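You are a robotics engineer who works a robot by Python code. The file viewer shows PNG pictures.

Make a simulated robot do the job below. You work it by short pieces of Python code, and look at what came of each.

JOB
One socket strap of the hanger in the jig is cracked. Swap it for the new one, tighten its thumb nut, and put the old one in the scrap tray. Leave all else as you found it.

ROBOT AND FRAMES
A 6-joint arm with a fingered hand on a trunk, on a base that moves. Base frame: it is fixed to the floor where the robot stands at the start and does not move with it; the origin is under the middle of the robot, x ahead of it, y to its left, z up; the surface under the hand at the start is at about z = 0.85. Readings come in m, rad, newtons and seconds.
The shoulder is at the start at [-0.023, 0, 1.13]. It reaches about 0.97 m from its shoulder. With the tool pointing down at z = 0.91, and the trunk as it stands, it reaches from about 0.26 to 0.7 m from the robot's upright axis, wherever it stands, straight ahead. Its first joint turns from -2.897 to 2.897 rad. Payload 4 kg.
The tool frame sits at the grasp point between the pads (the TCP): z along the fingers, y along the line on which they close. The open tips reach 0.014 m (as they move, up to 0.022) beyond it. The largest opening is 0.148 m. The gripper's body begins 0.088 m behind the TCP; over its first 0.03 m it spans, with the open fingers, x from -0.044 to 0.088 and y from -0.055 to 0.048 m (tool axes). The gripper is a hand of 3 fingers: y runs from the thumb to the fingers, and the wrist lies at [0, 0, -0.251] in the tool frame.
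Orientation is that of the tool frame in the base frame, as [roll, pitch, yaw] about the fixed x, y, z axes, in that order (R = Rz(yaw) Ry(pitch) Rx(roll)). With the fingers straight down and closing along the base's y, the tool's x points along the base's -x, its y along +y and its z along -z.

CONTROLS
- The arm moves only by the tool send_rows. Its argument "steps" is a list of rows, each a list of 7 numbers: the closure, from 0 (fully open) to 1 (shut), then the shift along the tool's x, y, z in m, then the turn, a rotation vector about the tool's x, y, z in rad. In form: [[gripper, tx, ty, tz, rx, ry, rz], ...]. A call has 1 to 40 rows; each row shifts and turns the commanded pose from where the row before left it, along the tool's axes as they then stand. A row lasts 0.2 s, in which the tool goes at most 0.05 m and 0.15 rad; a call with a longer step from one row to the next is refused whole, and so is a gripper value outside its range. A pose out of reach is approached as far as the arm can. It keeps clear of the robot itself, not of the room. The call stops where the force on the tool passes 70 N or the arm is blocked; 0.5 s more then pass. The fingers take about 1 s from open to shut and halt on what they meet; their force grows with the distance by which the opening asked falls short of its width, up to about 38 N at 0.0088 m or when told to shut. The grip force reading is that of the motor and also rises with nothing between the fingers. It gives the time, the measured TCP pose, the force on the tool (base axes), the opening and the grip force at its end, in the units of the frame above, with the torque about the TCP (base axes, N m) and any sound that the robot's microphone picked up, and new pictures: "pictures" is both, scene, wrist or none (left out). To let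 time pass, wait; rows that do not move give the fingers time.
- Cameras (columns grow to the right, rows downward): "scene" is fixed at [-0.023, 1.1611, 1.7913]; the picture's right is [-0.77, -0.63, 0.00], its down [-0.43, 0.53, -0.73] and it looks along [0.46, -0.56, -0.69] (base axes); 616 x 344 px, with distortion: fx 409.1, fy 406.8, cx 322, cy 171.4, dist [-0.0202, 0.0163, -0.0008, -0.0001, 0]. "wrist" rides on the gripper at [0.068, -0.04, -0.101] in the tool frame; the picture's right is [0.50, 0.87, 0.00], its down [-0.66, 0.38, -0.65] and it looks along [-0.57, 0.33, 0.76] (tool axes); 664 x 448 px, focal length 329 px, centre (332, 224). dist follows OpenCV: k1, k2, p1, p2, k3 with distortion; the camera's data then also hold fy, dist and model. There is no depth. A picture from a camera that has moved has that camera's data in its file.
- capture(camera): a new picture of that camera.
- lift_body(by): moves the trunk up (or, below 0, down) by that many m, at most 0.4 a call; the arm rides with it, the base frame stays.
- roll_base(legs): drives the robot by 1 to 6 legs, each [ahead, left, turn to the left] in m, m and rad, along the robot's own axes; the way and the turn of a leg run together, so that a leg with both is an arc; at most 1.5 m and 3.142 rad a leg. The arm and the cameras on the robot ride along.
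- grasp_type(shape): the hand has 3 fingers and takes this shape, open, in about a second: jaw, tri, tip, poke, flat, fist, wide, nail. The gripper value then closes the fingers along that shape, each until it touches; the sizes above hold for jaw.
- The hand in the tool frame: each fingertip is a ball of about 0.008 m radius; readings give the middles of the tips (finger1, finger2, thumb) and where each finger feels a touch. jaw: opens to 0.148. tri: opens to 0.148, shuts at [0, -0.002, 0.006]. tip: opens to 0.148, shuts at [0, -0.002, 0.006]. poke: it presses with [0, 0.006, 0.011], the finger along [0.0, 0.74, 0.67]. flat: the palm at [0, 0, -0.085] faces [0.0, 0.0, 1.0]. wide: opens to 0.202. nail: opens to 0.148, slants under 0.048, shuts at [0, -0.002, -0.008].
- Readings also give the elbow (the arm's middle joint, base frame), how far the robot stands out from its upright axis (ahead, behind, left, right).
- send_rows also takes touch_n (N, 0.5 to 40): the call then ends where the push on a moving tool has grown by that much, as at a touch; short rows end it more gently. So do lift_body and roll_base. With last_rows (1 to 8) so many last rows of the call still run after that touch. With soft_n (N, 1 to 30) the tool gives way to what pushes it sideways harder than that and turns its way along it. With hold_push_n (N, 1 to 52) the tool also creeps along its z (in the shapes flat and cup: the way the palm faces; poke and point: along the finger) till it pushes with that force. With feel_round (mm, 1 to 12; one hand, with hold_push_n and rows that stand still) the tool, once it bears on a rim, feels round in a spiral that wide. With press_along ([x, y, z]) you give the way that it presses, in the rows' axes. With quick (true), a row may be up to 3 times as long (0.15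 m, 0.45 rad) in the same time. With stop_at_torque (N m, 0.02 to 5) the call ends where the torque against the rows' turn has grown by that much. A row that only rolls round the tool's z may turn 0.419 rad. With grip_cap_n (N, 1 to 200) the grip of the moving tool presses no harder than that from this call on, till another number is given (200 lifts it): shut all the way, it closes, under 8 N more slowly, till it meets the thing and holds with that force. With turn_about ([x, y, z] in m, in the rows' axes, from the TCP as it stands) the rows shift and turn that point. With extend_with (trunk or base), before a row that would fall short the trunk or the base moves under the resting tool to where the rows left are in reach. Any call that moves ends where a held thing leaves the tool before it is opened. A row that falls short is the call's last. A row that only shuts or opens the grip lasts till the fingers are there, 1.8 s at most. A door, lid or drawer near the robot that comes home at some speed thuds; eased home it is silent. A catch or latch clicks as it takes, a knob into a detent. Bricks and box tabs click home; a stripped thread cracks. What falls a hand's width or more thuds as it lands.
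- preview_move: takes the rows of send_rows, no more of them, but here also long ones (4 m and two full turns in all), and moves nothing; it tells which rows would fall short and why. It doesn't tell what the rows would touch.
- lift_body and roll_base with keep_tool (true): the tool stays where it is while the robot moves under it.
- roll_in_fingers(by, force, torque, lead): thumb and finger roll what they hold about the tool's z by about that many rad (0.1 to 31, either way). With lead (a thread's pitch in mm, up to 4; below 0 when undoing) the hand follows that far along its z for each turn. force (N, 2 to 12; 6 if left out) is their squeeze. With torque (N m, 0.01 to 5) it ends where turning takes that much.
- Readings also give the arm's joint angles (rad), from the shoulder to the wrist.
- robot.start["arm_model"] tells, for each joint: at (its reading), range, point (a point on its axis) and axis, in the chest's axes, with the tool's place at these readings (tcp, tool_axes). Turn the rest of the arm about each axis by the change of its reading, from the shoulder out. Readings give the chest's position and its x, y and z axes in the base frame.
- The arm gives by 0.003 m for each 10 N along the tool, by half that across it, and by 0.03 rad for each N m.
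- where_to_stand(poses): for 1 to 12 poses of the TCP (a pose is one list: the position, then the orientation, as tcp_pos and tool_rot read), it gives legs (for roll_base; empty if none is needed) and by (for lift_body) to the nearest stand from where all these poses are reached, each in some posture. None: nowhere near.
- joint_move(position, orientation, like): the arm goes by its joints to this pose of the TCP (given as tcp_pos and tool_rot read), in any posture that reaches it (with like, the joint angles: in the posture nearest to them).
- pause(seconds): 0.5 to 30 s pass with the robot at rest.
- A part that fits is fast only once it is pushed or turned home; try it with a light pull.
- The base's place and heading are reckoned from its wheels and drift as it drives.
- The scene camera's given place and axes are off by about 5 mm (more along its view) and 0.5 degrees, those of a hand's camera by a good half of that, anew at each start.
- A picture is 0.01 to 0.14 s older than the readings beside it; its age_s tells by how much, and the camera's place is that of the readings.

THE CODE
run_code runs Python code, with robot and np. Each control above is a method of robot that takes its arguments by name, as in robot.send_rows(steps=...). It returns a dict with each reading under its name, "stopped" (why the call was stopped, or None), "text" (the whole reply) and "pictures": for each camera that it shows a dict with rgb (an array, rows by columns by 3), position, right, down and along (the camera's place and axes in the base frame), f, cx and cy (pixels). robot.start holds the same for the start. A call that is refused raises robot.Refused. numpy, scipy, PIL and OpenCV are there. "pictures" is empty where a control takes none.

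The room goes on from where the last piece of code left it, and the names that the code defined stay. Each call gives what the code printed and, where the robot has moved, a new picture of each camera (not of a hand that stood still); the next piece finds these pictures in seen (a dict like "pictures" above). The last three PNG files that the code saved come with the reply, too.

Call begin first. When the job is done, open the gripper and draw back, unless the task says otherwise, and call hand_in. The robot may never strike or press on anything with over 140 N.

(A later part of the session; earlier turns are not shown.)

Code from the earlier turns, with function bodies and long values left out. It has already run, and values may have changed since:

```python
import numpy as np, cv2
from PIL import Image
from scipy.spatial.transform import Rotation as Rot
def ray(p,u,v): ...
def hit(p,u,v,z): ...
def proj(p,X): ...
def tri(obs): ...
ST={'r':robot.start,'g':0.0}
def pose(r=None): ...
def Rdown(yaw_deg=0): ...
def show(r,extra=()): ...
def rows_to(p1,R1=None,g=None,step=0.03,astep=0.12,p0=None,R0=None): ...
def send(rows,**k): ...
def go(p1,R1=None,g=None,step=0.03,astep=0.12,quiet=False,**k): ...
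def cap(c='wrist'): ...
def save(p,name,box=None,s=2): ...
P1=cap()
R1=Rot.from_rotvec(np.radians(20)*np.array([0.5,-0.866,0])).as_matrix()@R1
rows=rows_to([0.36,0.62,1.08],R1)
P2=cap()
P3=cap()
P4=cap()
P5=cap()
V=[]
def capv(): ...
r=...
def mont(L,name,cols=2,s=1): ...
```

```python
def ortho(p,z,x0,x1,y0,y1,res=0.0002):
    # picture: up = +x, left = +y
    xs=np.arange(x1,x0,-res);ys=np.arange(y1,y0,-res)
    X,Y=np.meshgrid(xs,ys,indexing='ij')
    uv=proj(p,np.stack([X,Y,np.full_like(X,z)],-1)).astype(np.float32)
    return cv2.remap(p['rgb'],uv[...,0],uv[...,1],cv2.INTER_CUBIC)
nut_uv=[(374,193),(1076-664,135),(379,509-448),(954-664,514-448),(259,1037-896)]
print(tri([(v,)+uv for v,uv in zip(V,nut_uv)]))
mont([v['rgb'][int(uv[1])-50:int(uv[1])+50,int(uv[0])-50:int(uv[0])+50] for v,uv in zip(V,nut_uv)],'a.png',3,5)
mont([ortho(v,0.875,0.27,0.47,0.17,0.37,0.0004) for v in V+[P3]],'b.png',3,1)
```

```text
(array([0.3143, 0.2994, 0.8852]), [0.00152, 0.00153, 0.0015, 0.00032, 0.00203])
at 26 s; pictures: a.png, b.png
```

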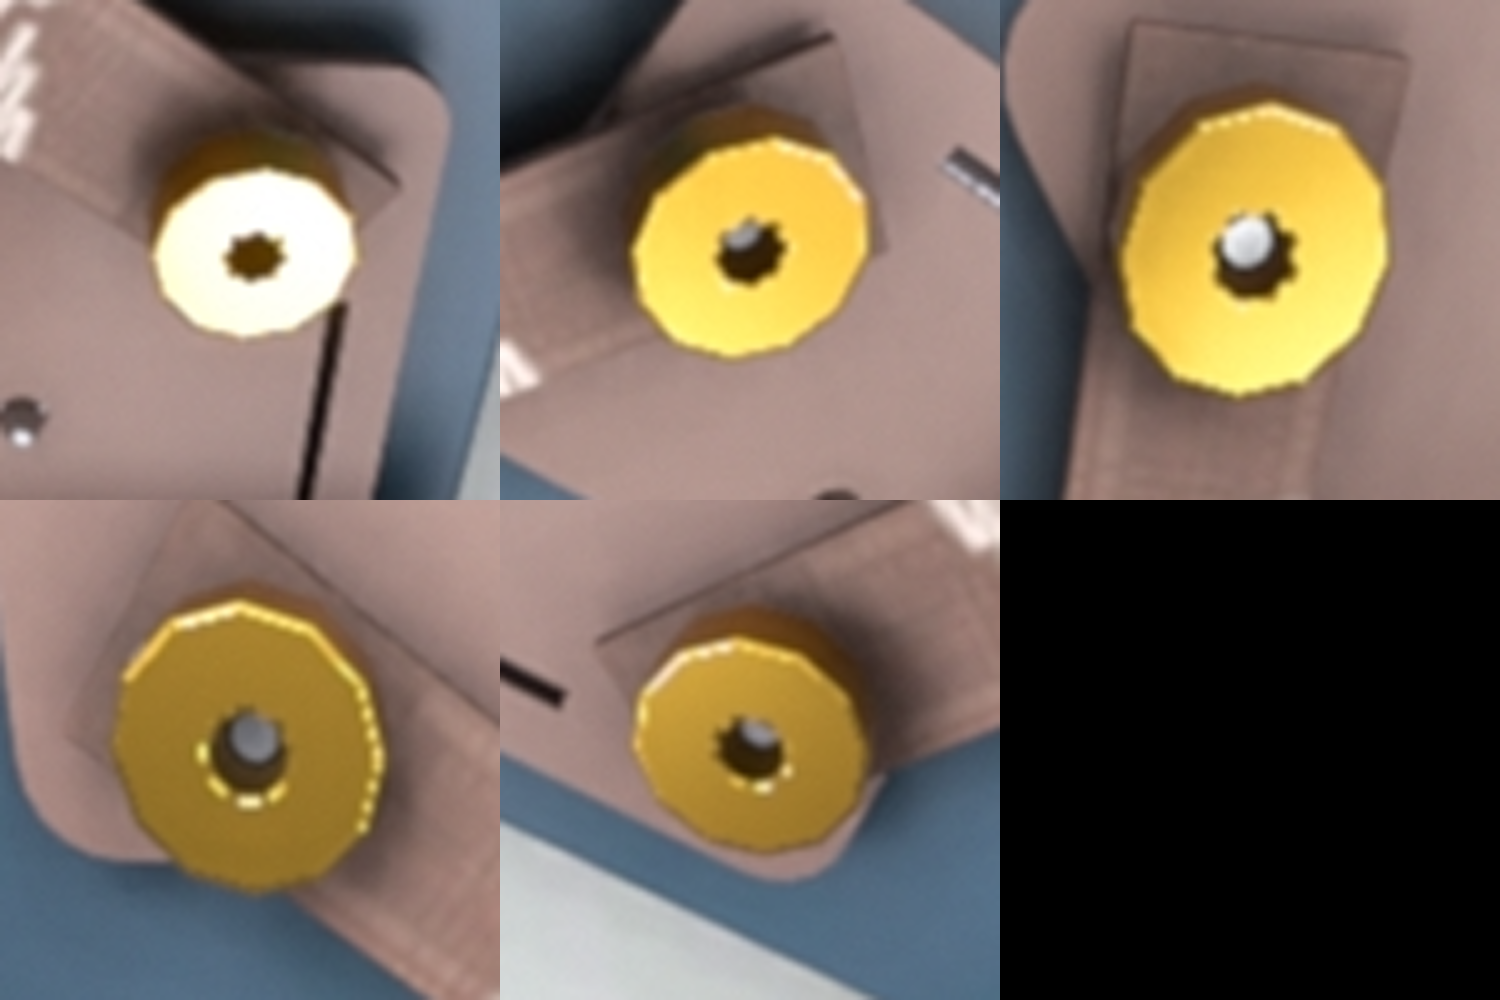

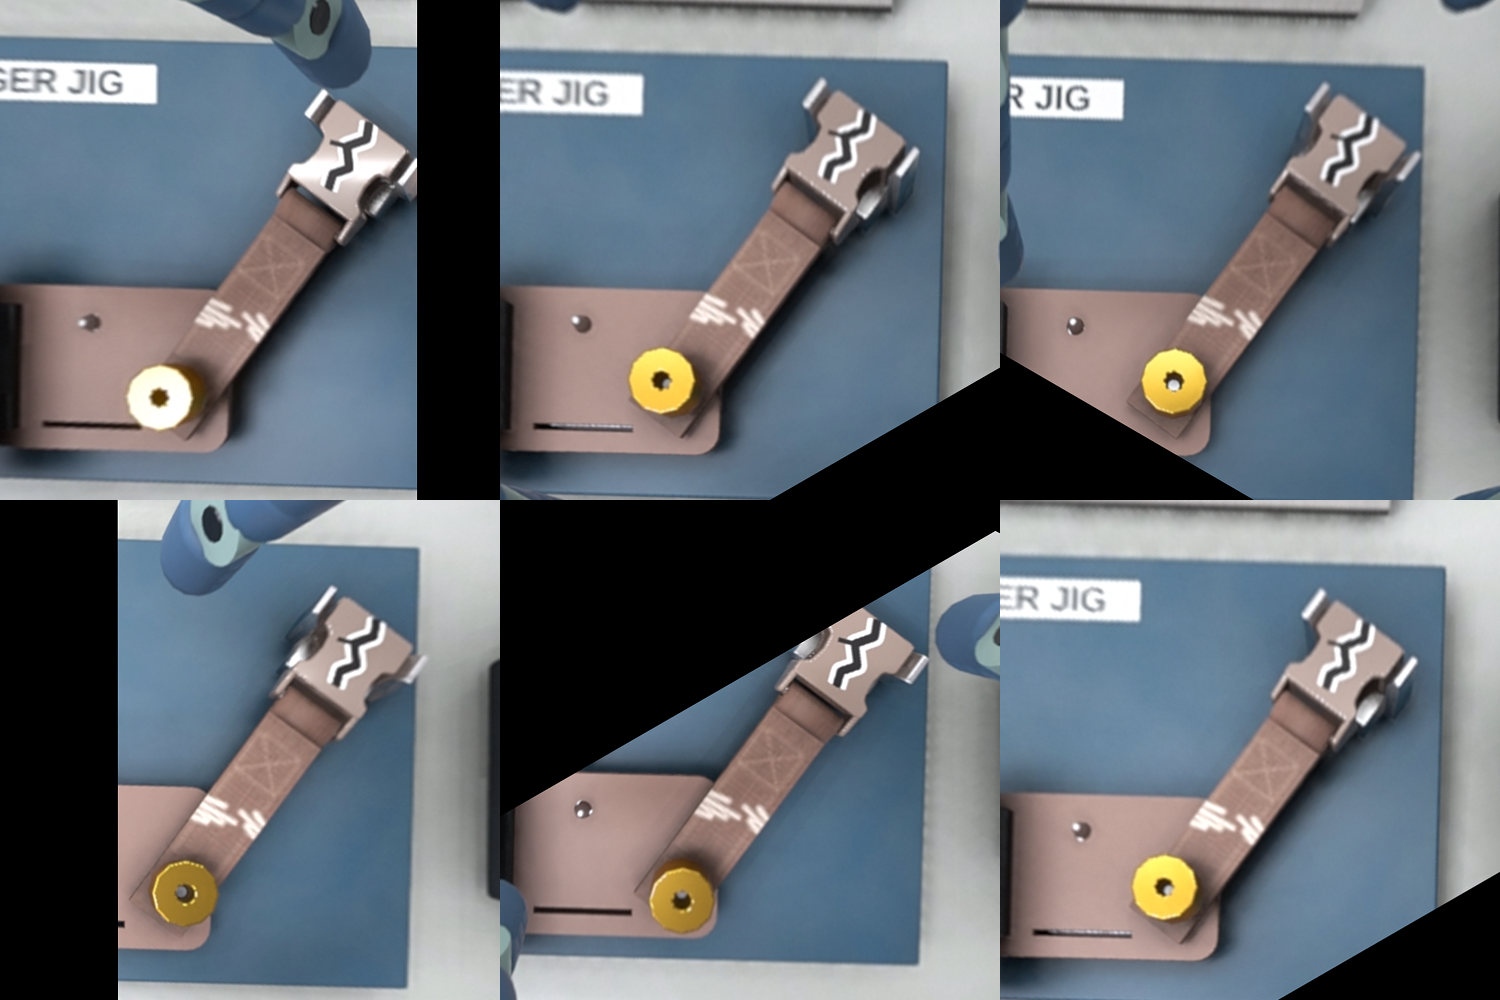

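```python
from scipy.optimize import least_squares
CAL=np.zeros(6)
def corr(p,c=None):
    c=CAL if c is None else c
    q=dict(p);M=np.stack([p['right'],p['down'],p['along']],1)
    U,_,Vt=np.linalg.svd(M);M=U@Vt
    q['position']=np.array(p['position'])+M@c[:3]
    M2=M@Rot.from_rotvec(c[3:6]).as_matrix()
    q['right'],q['down'],q['along']=M2.T
    return q
def o2w(col,row,z): return np.array([0.47-row*0.0004,0.37-col*0.0004,z])
ALL=V+[P3,P4]
ref=V[1]
# features in the ortho of V[1] at z=.875 : (col,row,true z guess,half size)
F=[(90,93,.860,.012),(445,64,.860,.008),(352,147,.877,.010),(228,318,.872,.012),(162,381,.885,.015),(268,262,.872,.009),(128,427,.868,.006),(40,427,.868,.006)]
def match(X,h,views,ref,srch=0.006,res=0.0002):
    def g(p,hh): 
        im=ortho(corr(p),X[2],X[0]-hh,X[0]+hh,X[1]-hh,X[1]+hh,res)
        gr=cv2.cvtColor(im,cv2.COLOR_RGB2GRAY).astype(np.float32)
        return gr
    T=g(ref,h);out=[]
    for i,p in enumerate(views):
        uv=proj(corr(p),X)
        if not(12<uv[0]<652 and 12<uv[1]<436):continue
        I=g(p,h+srch);m=cv2.matchTemplate(I,T,cv2.TM_CCOEFF_NORMED)
        _,mx,_,loc=cv2.minMaxLoc(m)
        if mx<0.75:continue
        Y=X+np.array([srch-loc[1]*res,srch-loc[0]*res,0])
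        out.append((i,proj(corr(p),Y),mx))
    return out
Xs=[]
for c,r_,z,h in F:
    uv=proj(ref,o2w(c,r_,.875));Xs.append(hit(ref,uv[0],uv[1],z))
Xs=np.array(Xs)
for it in range(3):
    OB=[match(X,f[3],ALL,ref) for X,f in zip(Xs,F)]
    def res(x):
        c=x[:6];X=x[6:].reshape(-1,3);e=[]
        C=[corr(p,c) for p in ALL]
        for j,ob in enumerate(OB):
            for i,uv,_ in ob: e+=list(proj(C[i],X[j])-uv)
        return np.r_[e,c[:3]/0.003*0.5,c[3:]/0.005*0.5]
    s=least_squares(res,np.r_[CAL,Xs.ravel()],loss='soft_l1',x_scale=0.001)
    CAL=s.x[:6];Xs=s.x[6:].reshape(-1,3)
    print(CAL,np.sqrt(np.mean(s.fun[:-6]**2)),[len(o) for o in OB])
print(Xs);print(np.round(s.fun,1))
```

```text
[-0.0001 -0.0017 -0.0001 -0.0093 -0.0099  0.0089] 1.158182904191208 [5, 5, 7, 7, 5, 7, 4, 5]
[-0.0001 -0.0018 -0.0003 -0.0095 -0.0099  0.0088] 1.1678454629447108 [5, 5, 7, 7, 5, 7, 4, 5]
[-0.     -0.002  -0.0002 -0.0096 -0.01    0.0081] 1.1572222684880764 [5, 5, 7, 7, 5, 7, 4, 5]
[[0.444  0.3409 0.8561]
 [0.4544 0.1869 0.8558]
 [0.402  0.2268 0.8773]
 [0.3387 0.2774 0.8726]
 [0.311  0.2992 0.8839]
 [0.3608 0.2609 0.8725]
 [0.2986 0.3206 0.8661]
 [0.2988 0.3563 0.8666]]
[ 0.6 -0.5  0.9 -2.6  0.5  0.8 -0.6  0.7 -0.3  0.3  1.6 -3.  -0.5  0.1  0.6  0.3 -0.5  0.4  0.1  0.3  0.3  0.4  1.2 -3.  -0.3  0.2  2.6 -0.8  0.1  0.5 -1.
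  0.7 -1.2  0.1  0.2 -0.1  1.4 -2.9 -0.5  0.7  2.7 -0.8 -0.8  0.6 -1.1  0.5 -0.2  0.  -0.5 -0.2  1.7 -2.8 -0.   0.3 -0.8  0.6  0.5  0.2  0.1  0.2  1.2 -2.9
 -0.4  0.6  2.8 -0.8 -0.5  0.7 -1.1  0.5 -0.5 -0.1  0.6 -2.4 -0.6  0.1 -1.6  1.  -0.3  0.2 -0.4 -0.9  0.5 -2.4 -0.6  0.3 -1.4  1.   0.2  0.5 -0.  -0.3 -0.
 -1.  -1.   0.8]
at 26 s; pictures: none, as the robot has not moved
```

```python
for v in V:
    M=np.stack([v['right'],v['down'],v['along']],1)
    print(v['R'].T@(v['position']-v['tcp']),(v['R'].T@M).T.ravel(),v['age_s'])
r=robot.capture(camera='wrist');print(r['text']);print(r.keys())
for i in range(3):
    r=robot.pause(seconds=0.5);print(r['tcp_pos'],r['tool_rot'],r['joint angles'])
```

```text
[ 0.069  -0.0404 -0.1009] [ 0.5003  0.8659 -0.0011 -0.6546  0.3774 -0.655  -0.5667  0.3284  0.7556] 0.097
[ 0.0665 -0.0409 -0.1007] [ 0.4997  0.8662 -0.0001 -0.6537  0.3771 -0.6562 -0.5684  0.3281  0.7545] 0.09
[ 0.0679 -0.0397 -0.0997] [ 0.5     0.866   0.     -0.6554  0.3784 -0.6537 -0.5661  0.3267  0.7568] 0.082
[ 0.0672 -0.0405 -0.1009] [ 0.4988  0.8667  0.0008 -0.6552  0.3777 -0.6543 -0.5675  0.3257  0.7563] 0.075
[ 0.0687 -0.0377 -0.0992] [ 0.498   0.8672 -0.001  -0.6565  0.3763 -0.6539 -0.5666  0.3264  0.7567] 0.101
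taken
dict_keys(['stopped', 'text', 'taken', 'pictures'])
[0.3353, 0.2665, 0.9452] [-3.138, 0.002, 0.001] [-0.651, 0.372, 0.0, 2.012, -0.119, 0.66, 2.311]
[0.3353, 0.2665, 0.9452] [-3.138, 0.002, 0.001] [-0.651, 0.372, 0.0, 2.012, -0.119, 0.66, 2.311]
[0.3353, 0.2665, 0.9452] [-3.138, 0.002, 0.002] [-0.651, 0.372, 0.0, 2.012, -0.119, 0.66, 2.311]
at 28 s; pictures: scene, wrist
```

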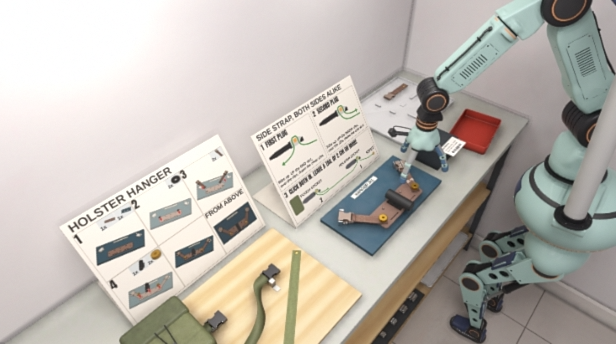

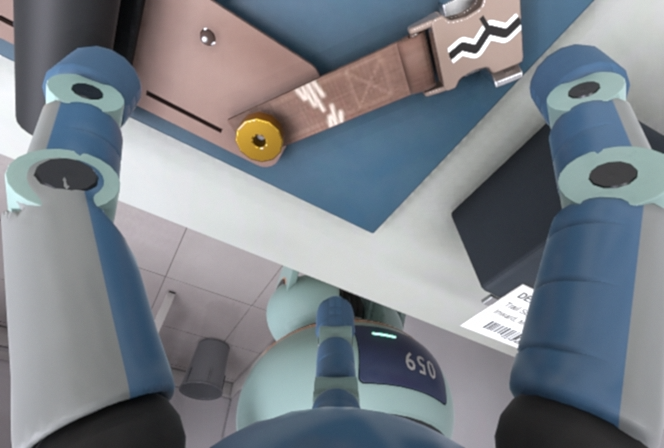

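```python
AM=robot.start['arm_model']
def fk(r):
    q=np.array(r['joint angles']);T=np.eye(4)
    for i in range(7):
        a=np.array(AM['axis'][i]);
        if np.linalg.norm(a)<.1:continue
        a=a/np.linalg.norm(a);pt=np.array(AM['point'][i]);Ri=Rot.from_rotvec(a*(q[i]-AM['at'][i])).as_matrix()
        Ti=np.eye(4);Ti[:3,:3]=Ri;Ti[:3,3]=pt-Ri@pt;T=T@Ti
    p=T[:3,:3]@np.array(AM['tcp'])+T[:3,3];R=T[:3,:3]@np.array(AM['tool_axes']).T
    C=np.array(r['chest axes']).T
    return np.array(r['chest position'])+C@p,C@R
LOG=[]
CMD={'p':None,'R':None}
def send(rows,**k):
    r=robot.send_rows(steps=rows,**k);ST['r']=r;ST['g']=rows[-1][0]
    if CMD['p'] is not None:
        p,R=CMD['p'].copy(),CMD['R'].copy()
        for w in rows:
            p=p+R@np.array(w[1:4]);R=R@Rot.from_rotvec(w[4:7]).as_matrix()
        CMD['p'],CMD['R']=p,R
    LOG.append((r,CMD['p'],CMD['R']))
    return r
def sync():
    CMD['p'],CMD['R']=pose()
def go(p1,R1=None,g=None,step=0.03,astep=0.12,quiet=False,settle=0,**k):
    rows=rows_to(p1,R1,g,step,astep,CMD['p'],CMD['R'])
    rows+=[[rows[-1][0],0,0,0,0,0,0]]*settle
    for i in range(0,len(rows),40):
        r=send(rows[i:i+40],**k)
        if r['stopped']:sync();break
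    if not quiet or r['stopped']:show(r)
    return r
def cmp():
    p,R=pose();pf,Rf=fk(ST['r'])
    print('meas-cmd',(p-CMD['p'])*1000,Rot.from_matrix(R@CMD['R'].T).as_rotvec()*1000,' fk-cmd',(pf-CMD['p'])*1000,Rot.from_matrix(Rf@CMD['R'].T).as_rotvec()*1000)
def capv():
    p=cap();p['tcp'],p['R']=pose();p['r']=ST['r'];p['cp'],p['cR']=CMD['p'].copy(),CMD['R'].copy();return p
sync();V2=[]
for (x,y,z,yaw) in [(0.33,0.28,0.96,-150),(0.33,0.28,0.94,-110),(0.33,0.28,0.96,-80),(0.32,0.29,0.94,-50),(0.33,0.27,0.96,-20),(0.32,0.27,0.94,10),(0.34,0.26,0.96,40),(0.34,0.26,0.94,80)]:
    go([x,y,z],Rdown(yaw),astep=0.14,settle=2,quiet=True);cmp();V2.append(capv())
```

```text
meas-cmd [ 0.3  0.1 -0.1] [-5.2127 -4.1582 -1.6021]  fk-cmd [ 0.2969 -0.8154  0.4048] [-3.2482 -4.5127 -3.382 ]
meas-cmd [-0.8 -0.6 -0.3] [-1.5724 -4.3151 -0.7305]  fk-cmd [-0.6533 -0.8394  0.9432] [ 0.2923 -6.881   0.3586]
meas-cmd [-1.7 -1.9 -0.5] [-3.8333 -1.2872  4.6719]  fk-cmd [-0.4478 -0.7405  0.1516] [-2.5241 -2.3569  3.6825]
meas-cmd [-1.7 -0.4 -0.9] [-1.5177 -5.9669  1.081 ]  fk-cmd [-0.9996 -1.6511 -0.6726] [-3.2207 -3.4594  0.354 ]
meas-cmd [-0.3 -0.1 -0.3] [-0.2134  1.1427 -2.5265]  fk-cmd [ 0.7774 -0.4713  0.6785] [ 0.3705 -1.0234 -3.2806]
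meas-cmd [-0.1  0.5 -1.3] [ 1.5687  0.275  -1.9403]  fk-cmd [ 0.5936  0.5378 -0.497 ] [-0.1337  1.7435 -2.9557]
meas-cmd [-0.9  0.3 -0.2] [-4.1637 -2.1808 -2.5367]  fk-cmd [-0.0396 -0.5888  1.5135] [-5.0845 -2.6949 -2.5201]
meas-cmd [-0.2 -1.6  0.8] [-2.9399 -5.1609  0.3348]  fk-cmd [ 1.012  -1.4158  1.0634] [-2.6588 -4.352   2.2314]
at 39 s; pictures: scene, wrist
```

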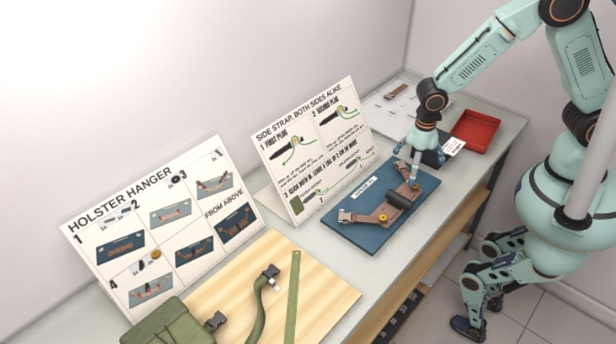

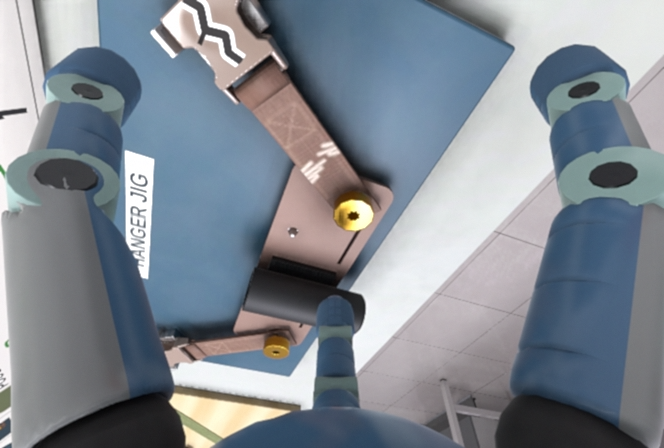

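```python
Ms=[];Ps=[]
for v in V+V2:
    M=np.stack([v['right'],v['down'],v['along']],1)
    Ps.append(v['R'].T@(v['position']-v['tcp']));Ms.append(v['R'].T@M)
CP=np.mean(Ps,0);CM=Rot.from_matrix(np.array(Ms)).mean().as_matrix();print(CP,CM.T)
CP=np.array([0.068,-0.04,-0.1007])
def fuse(v):
    q=dict(v);M=np.stack([v['right'],v['down'],v['along']],1)
    Rc=Rot.from_matrix(M@CM.T).as_matrix();pc=v['position']-Rc@CP
    ps=[pc];Rs=[Rc]
    if 'tcp' in v: ps.append(v['tcp']);Rs.append(v['R'])
    if 'r' in v:
        a,b=fk(v['r']);ps.append(a-np.array([0.0005,0,0.0007]));Rs.append(b)
    p=np.mean(ps,0);R=Rot.from_matrix(np.array(Rs)).mean().as_matrix()
    q['tp'],q['tR'],q['n']=p,R,len(ps)
    q['position']=p+R@CP;q['right'],q['down'],q['along']=(R@CM).T
    return q
ALL=[fuse(v) for v in V+V2+[P3,P4,P1]];ref=ALL[1]
nv=len(ALL)
for it in range(2):
    OB=[match(X,f[3],ALL,ref) for X,f in zip(Xs,F)]
    def res(x):
        c=x[:6];d=x[6:6+6*nv].reshape(-1,6);X=x[6+6*nv:].reshape(-1,3);e=[]
        C=[corr(p,c+dd) for p,dd in zip(ALL,d)]
        for j,ob in enumerate(OB):
            for i,uv,_ in ob: e+=list((proj(C[i],X[j])-uv)/0.4)
        w=np.sqrt([p['n'] for p in ALL])[:,None]
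        return np.r_[e,c[:3]/0.003,c[3:]/0.005,(d[:,:3]*w/0.0007).ravel(),(d[:,3:]*w/0.002).ravel()]
    s=least_squares(res,np.r_[CAL,np.zeros(6*nv),Xs.ravel()],loss='soft_l1',x_scale=0.001)
    CAL=s.x[:6];D=s.x[6:6+6*nv].reshape(-1,6);Xs=s.x[6+6*nv:].reshape(-1,3)
    print(CAL,np.sqrt(np.mean(s.fun**2)),[len(o) for o in OB])
print(Xs);print(D*1000)
cov=np.linalg.inv(s.jac.T@s.jac);sd=np.sqrt(np.diag(cov));print(sd[:6],sd[-24:].reshape(-1,3))
AC=[corr(p,CAL+d) for p,d in zip(ALL,D)]
```

```text
[ 0.0677 -0.0398 -0.1004] [[ 0.4995  0.8663  0.0001]
 [-0.6555  0.378  -0.6538]
 [-0.5664  0.3265  0.7566]]
[-0.001   0.0021  0.0016 -0.0045  0.0004  0.0019] 3.4578098812514866 [12, 12, 15, 15, 10, 16, 9, 11]
[-0.0014  0.0015  0.0012 -0.0059  0.0023  0.0017] 3.1724562934738145 [12, 12, 15, 15, 10, 15, 9, 11]
[[0.4356 0.3374 0.8638]
 [0.4476 0.1903 0.8621]
 [0.3972 0.2285 0.8846]
 [0.3365 0.2762 0.88  ]
 [0.3099 0.2964 0.8916]
 [0.3578 0.2607 0.8798]
 [0.2979 0.3169 0.8739]
 [0.2975 0.3515 0.8735]]
[[ 0.076   0.103   0.2355 -0.6381 -0.0557  0.224 ]
 [-0.0414 -0.6472  0.1062  1.5929 -0.4589  0.2614]
 [-0.4666 -0.0666 -0.0474 -0.22    0.0486 -0.8582]
 [ 0.0912 -0.1629 -0.3191  0.1917  0.8754 -0.0956]
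 [ 0.0149  0.48   -0.1596 -0.4152 -0.5757  0.5746]
 [ 0.0663  0.165  -0.2267 -0.1213  0.1484 -0.0826]
 [-0.586   0.2631 -0.2793 -0.3899 -0.1055 -0.2028]
 [ 0.1984  0.4919  0.1362 -0.1426  0.1408  0.4583]
 [ 0.5608 -0.2512  0.6045 -0.1263  0.523  -0.3802]
 [ 0.1221 -0.6128  0.1254  0.2837 -0.3765  0.0348]
 [ 0.0146  0.0459 -0.3026  0.2294 -0.3273  0.7536]
 [ 0.1599 -0.2227  0.627  -0.0698  1.3577 -0.4304]
 [-0.1943 -0.0962 -0.1845  0.1397 -0.3438 -0.3107]
 [-0.97   -0.0147  0.1443 -0.0854 -0.8417  1.0476]
 [ 0.142   0.7308  0.3622 -0.0485  0.7901  1.6686]
 [-0.2909  0.2585 -0.4214 -0.013  -0.8321 -2.4685]]
[0.0005 0.0023 0.0026 0.0022 0.0035 0.0038] [[0.0008 0.0007 0.0037]
 [0.0011 0.0009 0.0037]
 [0.0005 0.0005 0.0036]
 [0.0002 0.0002 0.0036]
 [0.0003 0.0003 0.0036]
 [0.0003 0.0002 0.0036]
 [0.0004 0.0004 0.0037]
 [0.0005 0.0006 0.0037]]
at 39 s; pictures: none, as the robot has not moved
```

```python
def Rt(yaw,tilt,az):
    # tool z leans towards azimuth az by tilt
    a=np.radians(az);return Rot.from_rotvec(np.radians(tilt)*np.array([np.sin(a),-np.cos(a),0])).as_matrix()@Rdown(yaw)
V3=[]
go([0.34,0.27,1.0],Rdown(60),quiet=True)
for (x,y,z,R_) in [(0.35,0.20,1.0,Rt(60,20,90)),(0.35,0.28,1.0,Rt(30,25,240)),(0.29,0.26,0.99,Rt(0,20,0)),(0.35,0.27,1.0,Rt(-30,25,180)),(0.35,0.36,0.99,Rt(-90,20,-90)),(0.35,0.27,1.0,Rt(-90,25,100)),(0.33,0.32,1.05,Rdown(-60)),(0.30,0.22,1.04,Rdown(0))]:
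    pv=robot.preview_move(steps=rows_to([x,y,z],R_,None,0.03,0.12,CMD['p'],CMD['R']))['text']
    if 'every row is in reach' not in pv: print('skip',pv);continue
    go([x,y,z],R_,astep=0.14,settle=2,quiet=True);cmp();V3.append(capv())
mont([v['rgb'] for v in V3],'a.png',3,0.75)
```

```text
meas-cmd [-1.2  0.4  3.3] [-3.6729 -2.6989 -4.5671]  fk-cmd [-0.9802  0.8957  3.5454] [-4.4289 -3.8595 -3.7479]
meas-cmd [-0.9 -2.4 -1.2] [-3.0546 -1.246  -5.1048]  fk-cmd [-0.1982 -2.1883 -0.2569] [-3.0787 -2.2808 -4.5474]
meas-cmd [-0.6 -0.3 -0.3] [-1.4976 -0.9322 -3.1381]  fk-cmd [ 0.2068 -0.901  -0.0944] [-2.2307 -1.0601 -2.9689]
meas-cmd [-0.9 -0.3  1. ] [-4.7202  2.1721  1.6372]  fk-cmd [-0.1172 -0.6927  1.0842] [-3.992   0.9865  0.5339]
meas-cmd [-0.3 -0.2 -0.5] [ 1.0663 -4.3164  1.7722]  fk-cmd [-0.0888 -0.2891 -0.1433] [-1.2154 -3.9687  2.8217]
meas-cmd [-1.4 -1.2  0. ] [ 3.7012 -2.0743 -4.0957]  fk-cmd [-1.784  -1.5893 -0.3596] [ 1.8545  0.2729 -3.7436]
meas-cmd [ 0.4 -0.2  1. ] [ 0.4311 -2.7452  0.6062]  fk-cmd [ 2.9943 -0.8311  1.3798] [-1.5467 -3.6083  1.5287]
meas-cmd [ 0.  -3.   0.9] [ 5.5995 -2.9871  4.601 ]  fk-cmd [ 0.2486 -2.8046  0.7401] [ 3.9218 -0.9988  3.9939]
at 55 s; pictures: scene, wrist, a.png
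```

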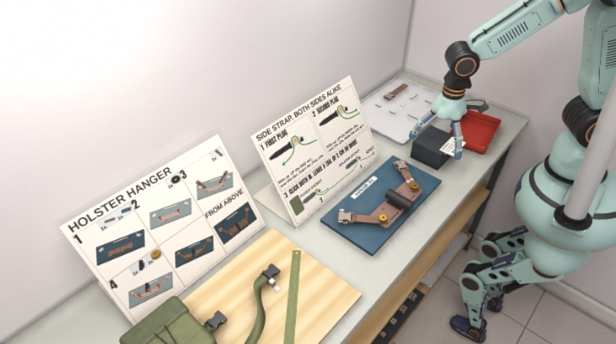

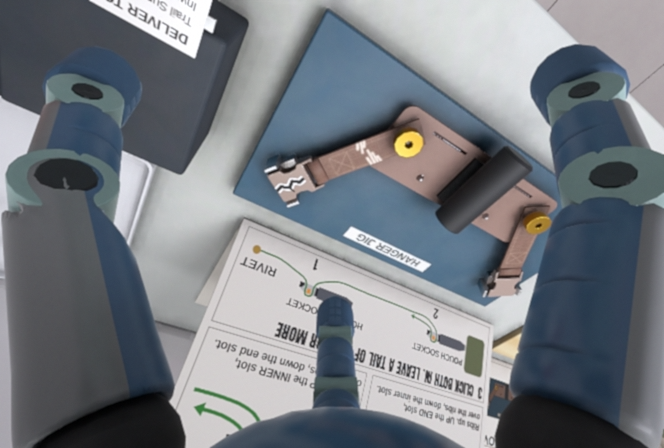

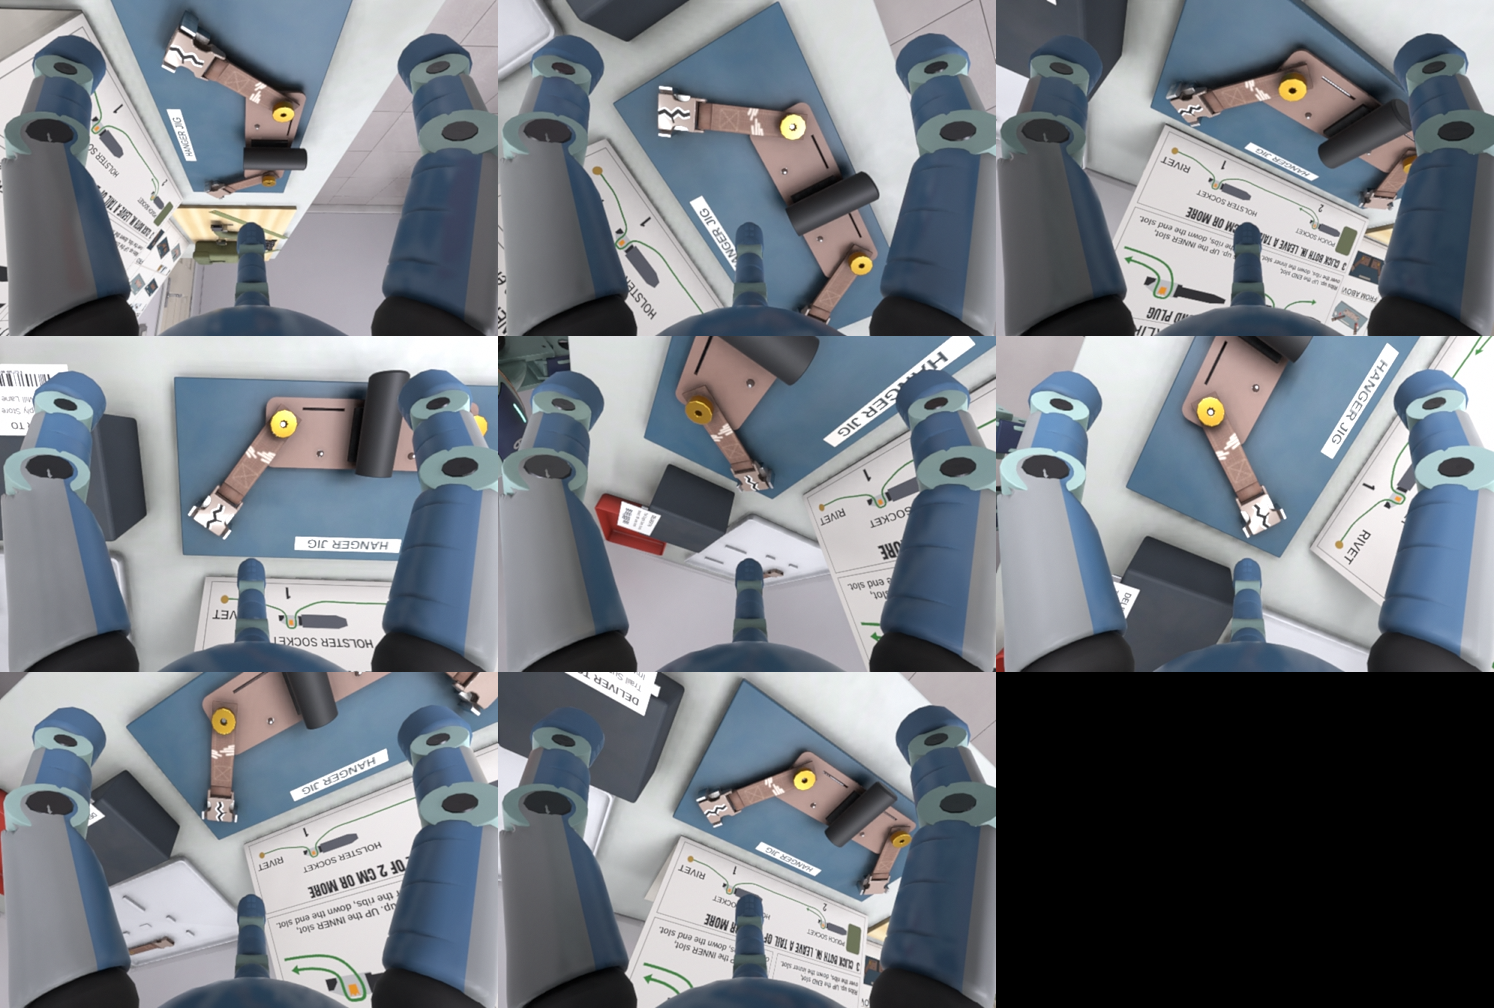

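```python
ALL=[fuse(v) for v in V+V2+V3+[P3,P4,P1]];ref=ALL[1]
nv=len(ALL)
def res(x):
    c=x[:6];d=x[6:6+6*nv].reshape(-1,6);X=x[6+6*nv:].reshape(-1,3);e=[]
    C=[corr(p,c+dd) for p,dd in zip(ALL,d)]
    for j,ob in enumerate(OB):
        for i,uv,_ in ob: e+=list((proj(C[i],X[j])-uv)/0.4)
    w=np.sqrt([p['n'] for p in ALL])[:,None]
    return np.r_[e,c[:3]/0.003,c[3:]/0.005,(d[:,:3]*w/0.0007).ravel(),(d[:,3:]*w/0.002).ravel()]
for it in range(2):
    OB=[match(X,f[3],ALL,ref) for X,f in zip(Xs,F)]
    for k in range(2):
        s=least_squares(res,np.r_[CAL,np.zeros(6*nv),Xs.ravel()],loss='soft_l1',x_scale=0.001,max_nfev=15)
        CAL=s.x[:6];D=s.x[6:6+6*nv].reshape(-1,6);Xs=s.x[6+6*nv:].reshape(-1,3)
        AC=[corr(p,CAL+d) for p,d in zip(ALL,D)]
        print(CAL,np.sqrt(np.mean(s.fun**2)),[len(o) for o in OB])
        OB=[[o for o in ob if np.linalg.norm(proj(AC[o[0]],Xs[j])-o[1])<1.2] for j,ob in enumerate(OB)]
print(Xs)
cov=np.linalg.inv(s.jac.T@s.jac);sd=np.sqrt(np.diag(cov));print(sd[:6],sd[-24:].reshape(-1,3))
```

```text
[-0.0011  0.0035  0.0011 -0.0004  0.001   0.0006] 2.2933185183484937 [20, 19, 20, 23, 17, 23, 15, 16]
[-0.0008  0.0029  0.0017 -0.002  -0.0014  0.0036] 0.5151585750989108 [20, 6, 20, 23, 17, 23, 15, 13]
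[-0.0013  0.0037  0.0008  0.0003  0.0019  0.0003] 2.3167622135767605 [20, 19, 19, 23, 17, 23, 15, 16]
[-0.0009  0.0031  0.0014 -0.0017 -0.0005  0.0033] 0.5395513397447561 [20, 5, 19, 23, 17, 23, 15, 14]
[[0.4322 0.3346 0.8655]
 [0.4463 0.1896 0.8624]
 [0.3946 0.2277 0.8864]
 [0.3348 0.275  0.8819]
 [0.3088 0.2952 0.8934]
 [0.3558 0.2599 0.8817]
 [0.2973 0.3152 0.8759]
 [0.2965 0.3502 0.8753]]
[0.0004 0.0005 0.0009 0.0015 0.0023 0.0028] [[0.0004 0.0004 0.0007]
 [0.0011 0.0006 0.0013]
 [0.0003 0.0003 0.0006]
 [0.0002 0.0002 0.0006]
 [0.0002 0.0002 0.0006]
 [0.0002 0.0002 0.0006]
 [0.0003 0.0003 0.0007]
 [0.0004 0.0004 0.0007]]
at 55 s; pictures: none, as the robot has not moved
```

```python
def orthoF(p,z,o,ang,a0,a1,b0,b1,res=0.0002,grid=0.01):
    # right = along the angle (a), up = to its left (b)
    ea=np.array([np.cos(np.radians(ang)),np.sin(np.radians(ang)),0]);eb=np.array([-ea[1],ea[0],0])
    A,B=np.meshgrid(a0+res*np.arange(round((a1-a0)/res)),b1-res*np.arange(round((b1-b0)/res)))
    X=np.array([o[0],o[1],z])+A[...,None]*ea+B[...,None]*eb
    uv=proj(p,X).astype(np.float32)
    im=cv2.remap(p['rgb'],uv[...,0],uv[...,1],cv2.INTER_CUBIC)
    if grid:
        for a in np.arange(np.ceil(a0/grid),a1/grid):
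            for b in np.arange(np.ceil(b0/grid),b1/grid):
                c=(int(round((a*grid-a0)/res)),int(round((b1-b*grid)/res)))
                cv2.drawMarker(im,c,(255,0,0) if (a==0 or b==0) else (0,255,0),cv2.MARKER_CROSS,5,1)
    return im
STUD=np.array([0.3088,0.2952])
mont([orthoF(AC[i],0.8818,STUD,-38,-0.02,0.135,-0.03,0.03) for i in (0,1,2,3,4,5,14,16,18,12)],'a.png',2,1)
mont([orthoF(AC[i],0.8864,STUD,-38,0.07,0.135,-0.03,0.03,0.000125) for i in (0,1,3,4,5,12)],'b.png',3,1)
```

```text
at 55 s; pictures: a.png, b.png
```

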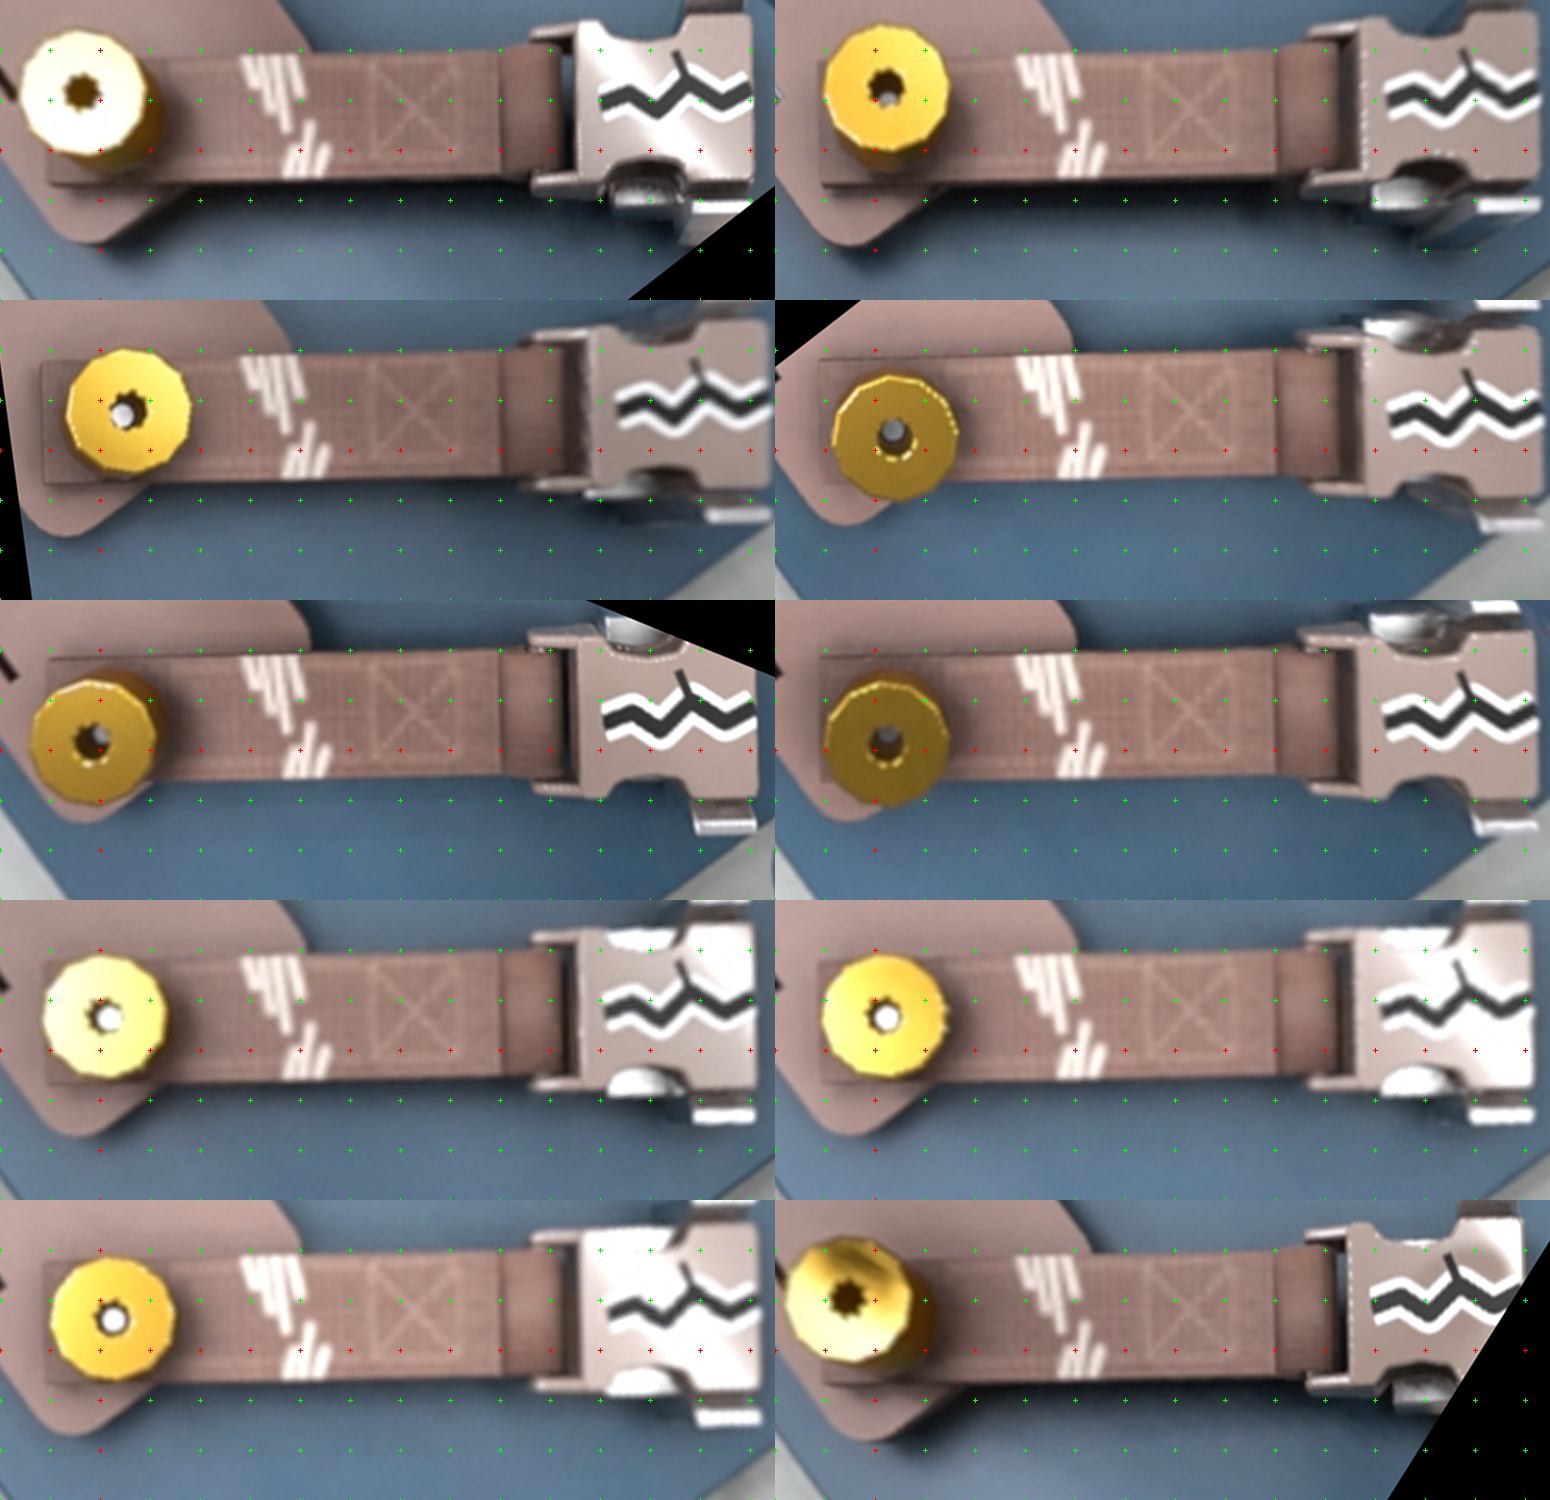

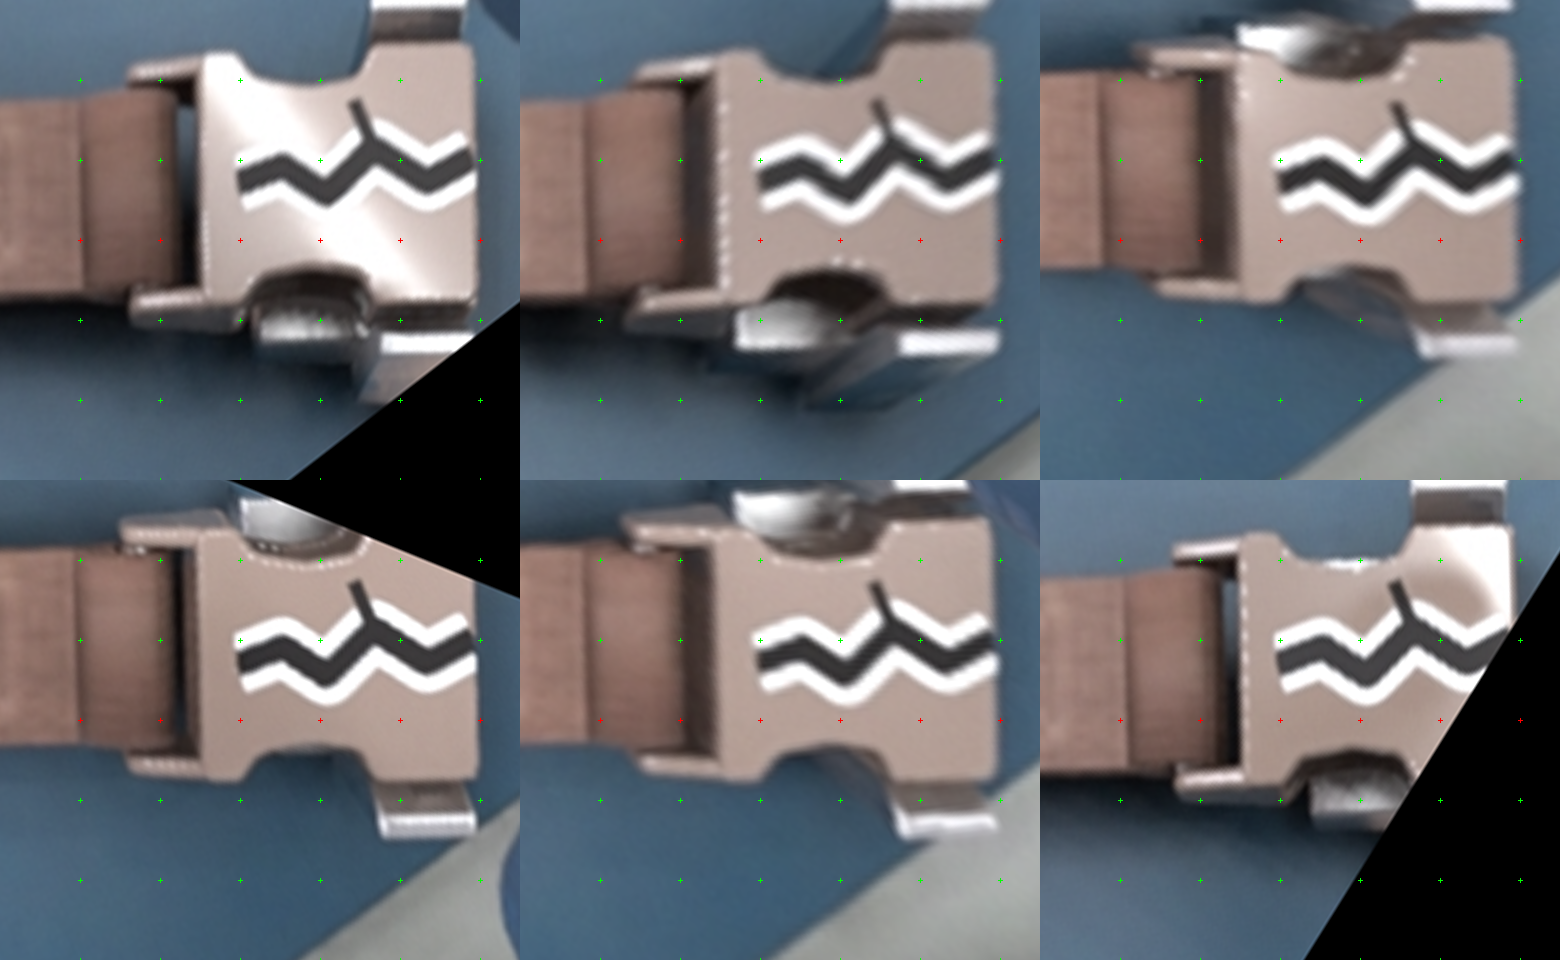

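```python
def grip(g,n=1,**k):
    r=send([[float(g),0,0,0,0,0,0]]*n,**k);return r
def shape(s):
    r=robot.grasp_type(shape=s);ST['r']=r;ST['g']=0.0;return r
SH={};IM=[]
for sname in ['jaw','tri','tip','nail']:
    r=shape(sname);print(sname,r['finger_gap'],r['fingertips'])
    SH[sname]=[]
    for g in [0.3,0.5,0.65,0.75,0.82,0.9,0.97]:
        r=grip(g,3);print('  ',g,r['finger_gap'],r['grasp_force'],r['fingertips'])
        SH[sname].append((g,r['finger_gap'],r['fingertips']))
        if g==0.82: IM.append(cap()['rgb'])
mont(IM,'a.png')
r=shape('tip')
```

```text
jaw 0.1478 [[0.0708, 0.0404, 0.0057], [-0.0706, 0.0408, 0.006], [-0.0004, -0.0815, 0.0053]]
   0.3 0.1019 0.2 [[0.0516, 0.03, 0.0066], [-0.0517, 0.0288, 0.0066], [-0.0004, -0.0599, 0.0064]]
   0.5 0.0737 0.1 [[0.0394, 0.0227, 0.0062], [-0.039, 0.0225, 0.0055], [0.0003, -0.0455, 0.0063]]
   0.65 0.0504 0.0 [[0.0291, 0.0164, 0.0067], [-0.0296, 0.0168, 0.0052], [-0.0002, -0.034, 0.0056]]
   0.75 0.0372 0.1 [[0.0238, 0.0127, 0.0063], [-0.0221, 0.013, 0.0056], [-0.0009, -0.027, 0.0062]]
   0.82 0.0258 0.0 [[0.0176, 0.0101, 0.0051], [-0.0173, 0.0099, 0.0062], [-0.0003, -0.0214, 0.0055]]
   0.9 0.0147 0.0 [[0.0128, 0.0065, 0.0056], [-0.013, 0.0076, 0.006], [0.0002, -0.016, 0.0057]]
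   0.97 0.0045 0.0 [[0.0081, 0.0052, 0.0053], [-0.0079, 0.0052, 0.0048], [0.0005, -0.0104, 0.0064]]
tri 0.1429 [[0.069, 0.0399, 0.0068], [-0.0696, 0.0391, 0.0064], [-0.0001, -0.0819, 0.0063]]
   0.3 0.1016 0.1 [[0.0519, 0.0299, 0.0059], [-0.0511, 0.0306, 0.0062], [0.0004, -0.0605, 0.0067]]
   0.5 0.0734 0.0 [[0.0383, 0.0219, 0.0059], [-0.038, 0.0227, 0.0055], [0.0003, -0.0447, 0.0058]]
   0.65 0.0518 0.0 [[0.0291, 0.0168, 0.0061], [-0.0288, 0.0165, 0.0056], [0.0002, -0.0326, 0.0066]]
   0.75 0.0361 0.0 [[0.0234, 0.0135, 0.0057], [-0.0228, 0.0125, 0.0053], [-0.0002, -0.026, 0.006]]
   0.82 0.0265 0.0 [[0.0174, 0.0109, 0.0052], [-0.0178, 0.011, 0.0054], [-0.0006, -0.0212, 0.0065]]
   0.9 0.0149 0.0 [[0.0125, 0.0088, 0.0064], [-0.0122, 0.0073, 0.0062], [0.0, -0.0152, 0.0063]]
   0.97 0.0042 0.1 [[0.0078, 0.0037, 0.005], [-0.0084, 0.0039, 0.0048], [0.0006, -0.0094, 0.0057]]
tip 0.1387 [[0.0703, 0.04, 0.0074], [-0.0694, 0.0397, 0.0057], [-0.0001, -0.0796, 0.0059]]
   0.3 0.1011 0.0 [[0.0511, 0.0287, 0.0064], [-0.0507, 0.0294, 0.0059], [0.0003, -0.0599, 0.0065]]
   0.5 0.0734 0.1 [[0.0374, 0.0213, 0.0059], [-0.0377, 0.0212, 0.0052], [0.0004, -0.0448, 0.0064]]
   0.65 0.0518 0.1 [[0.0289, 0.0162, 0.0058], [-0.0281, 0.017, 0.0059], [0.0, -0.0341, 0.0066]]
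   0.75 0.0368 0.0 [[0.0231, 0.0139, 0.0059], [-0.0234, 0.0134, 0.0052], [0.0, -0.0265, 0.006]]
   0.82 0.0267 0.1 [[0.0182, 0.0101, 0.0059], [-0.0181, 0.0114, 0.0058], [0.0004, -0.0206, 0.0056]]
   0.9 0.0143 0.1 [[0.0131, 0.0064, 0.0061], [-0.0123, 0.0068, 0.0052], [-0.0003, -0.0155, 0.0055]]
   0.97 0.0044 0.0 [[0.0092, 0.0056, 0.0058], [-0.0092, 0.0056, 0.0049], [-0.0003, -0.0095, 0.0058]]
nail 0.1388 [[0.0691, 0.0401, 0.0073], [-0.0692, 0.0397, 0.0068], [-0.0005, -0.082, 0.0062]]
   0.3 0.102 0.1 [[0.0513, 0.0292, 0.0054], [-0.0513, 0.0302, 0.0059], [0.0004, -0.0591, 0.006]]
   0.5 0.0733 0.1 [[0.0396, 0.022, 0.0058], [-0.0387, 0.0228, 0.0064], [0.0003, -0.0451, 0.006]]
   0.65 0.0503 0.1 [[0.0288, 0.0174, -0.0058], [-0.028, 0.0155, -0.006], [0.0006, -0.0334, -0.0059]]
   0.75 0.0377 0.0 [[0.0231, 0.0133, -0.0081], [-0.0231, 0.0128, -0.0084], [-0.0003, -0.0268, -0.0078]]
   0.82 0.0267 0.0 [[0.0173, 0.0111, -0.0072], [-0.0176, 0.0111, -0.0076], [-0.0007, -0.0208, -0.0075]]
   0.9 0.0145 0.1 [[0.0139, 0.0079, -0.009], [-0.0132, 0.0083, -0.009], [-0.0002, -0.0146, -0.0086]]
   0.97 0.005 0.0 [[0.0082, 0.0048, -0.0089], [-0.0085, 0.0041, -0.0091], [-0.0001, -0.0101, -0.0083]]
at 99 s; pictures: scene, wrist, a.png
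```

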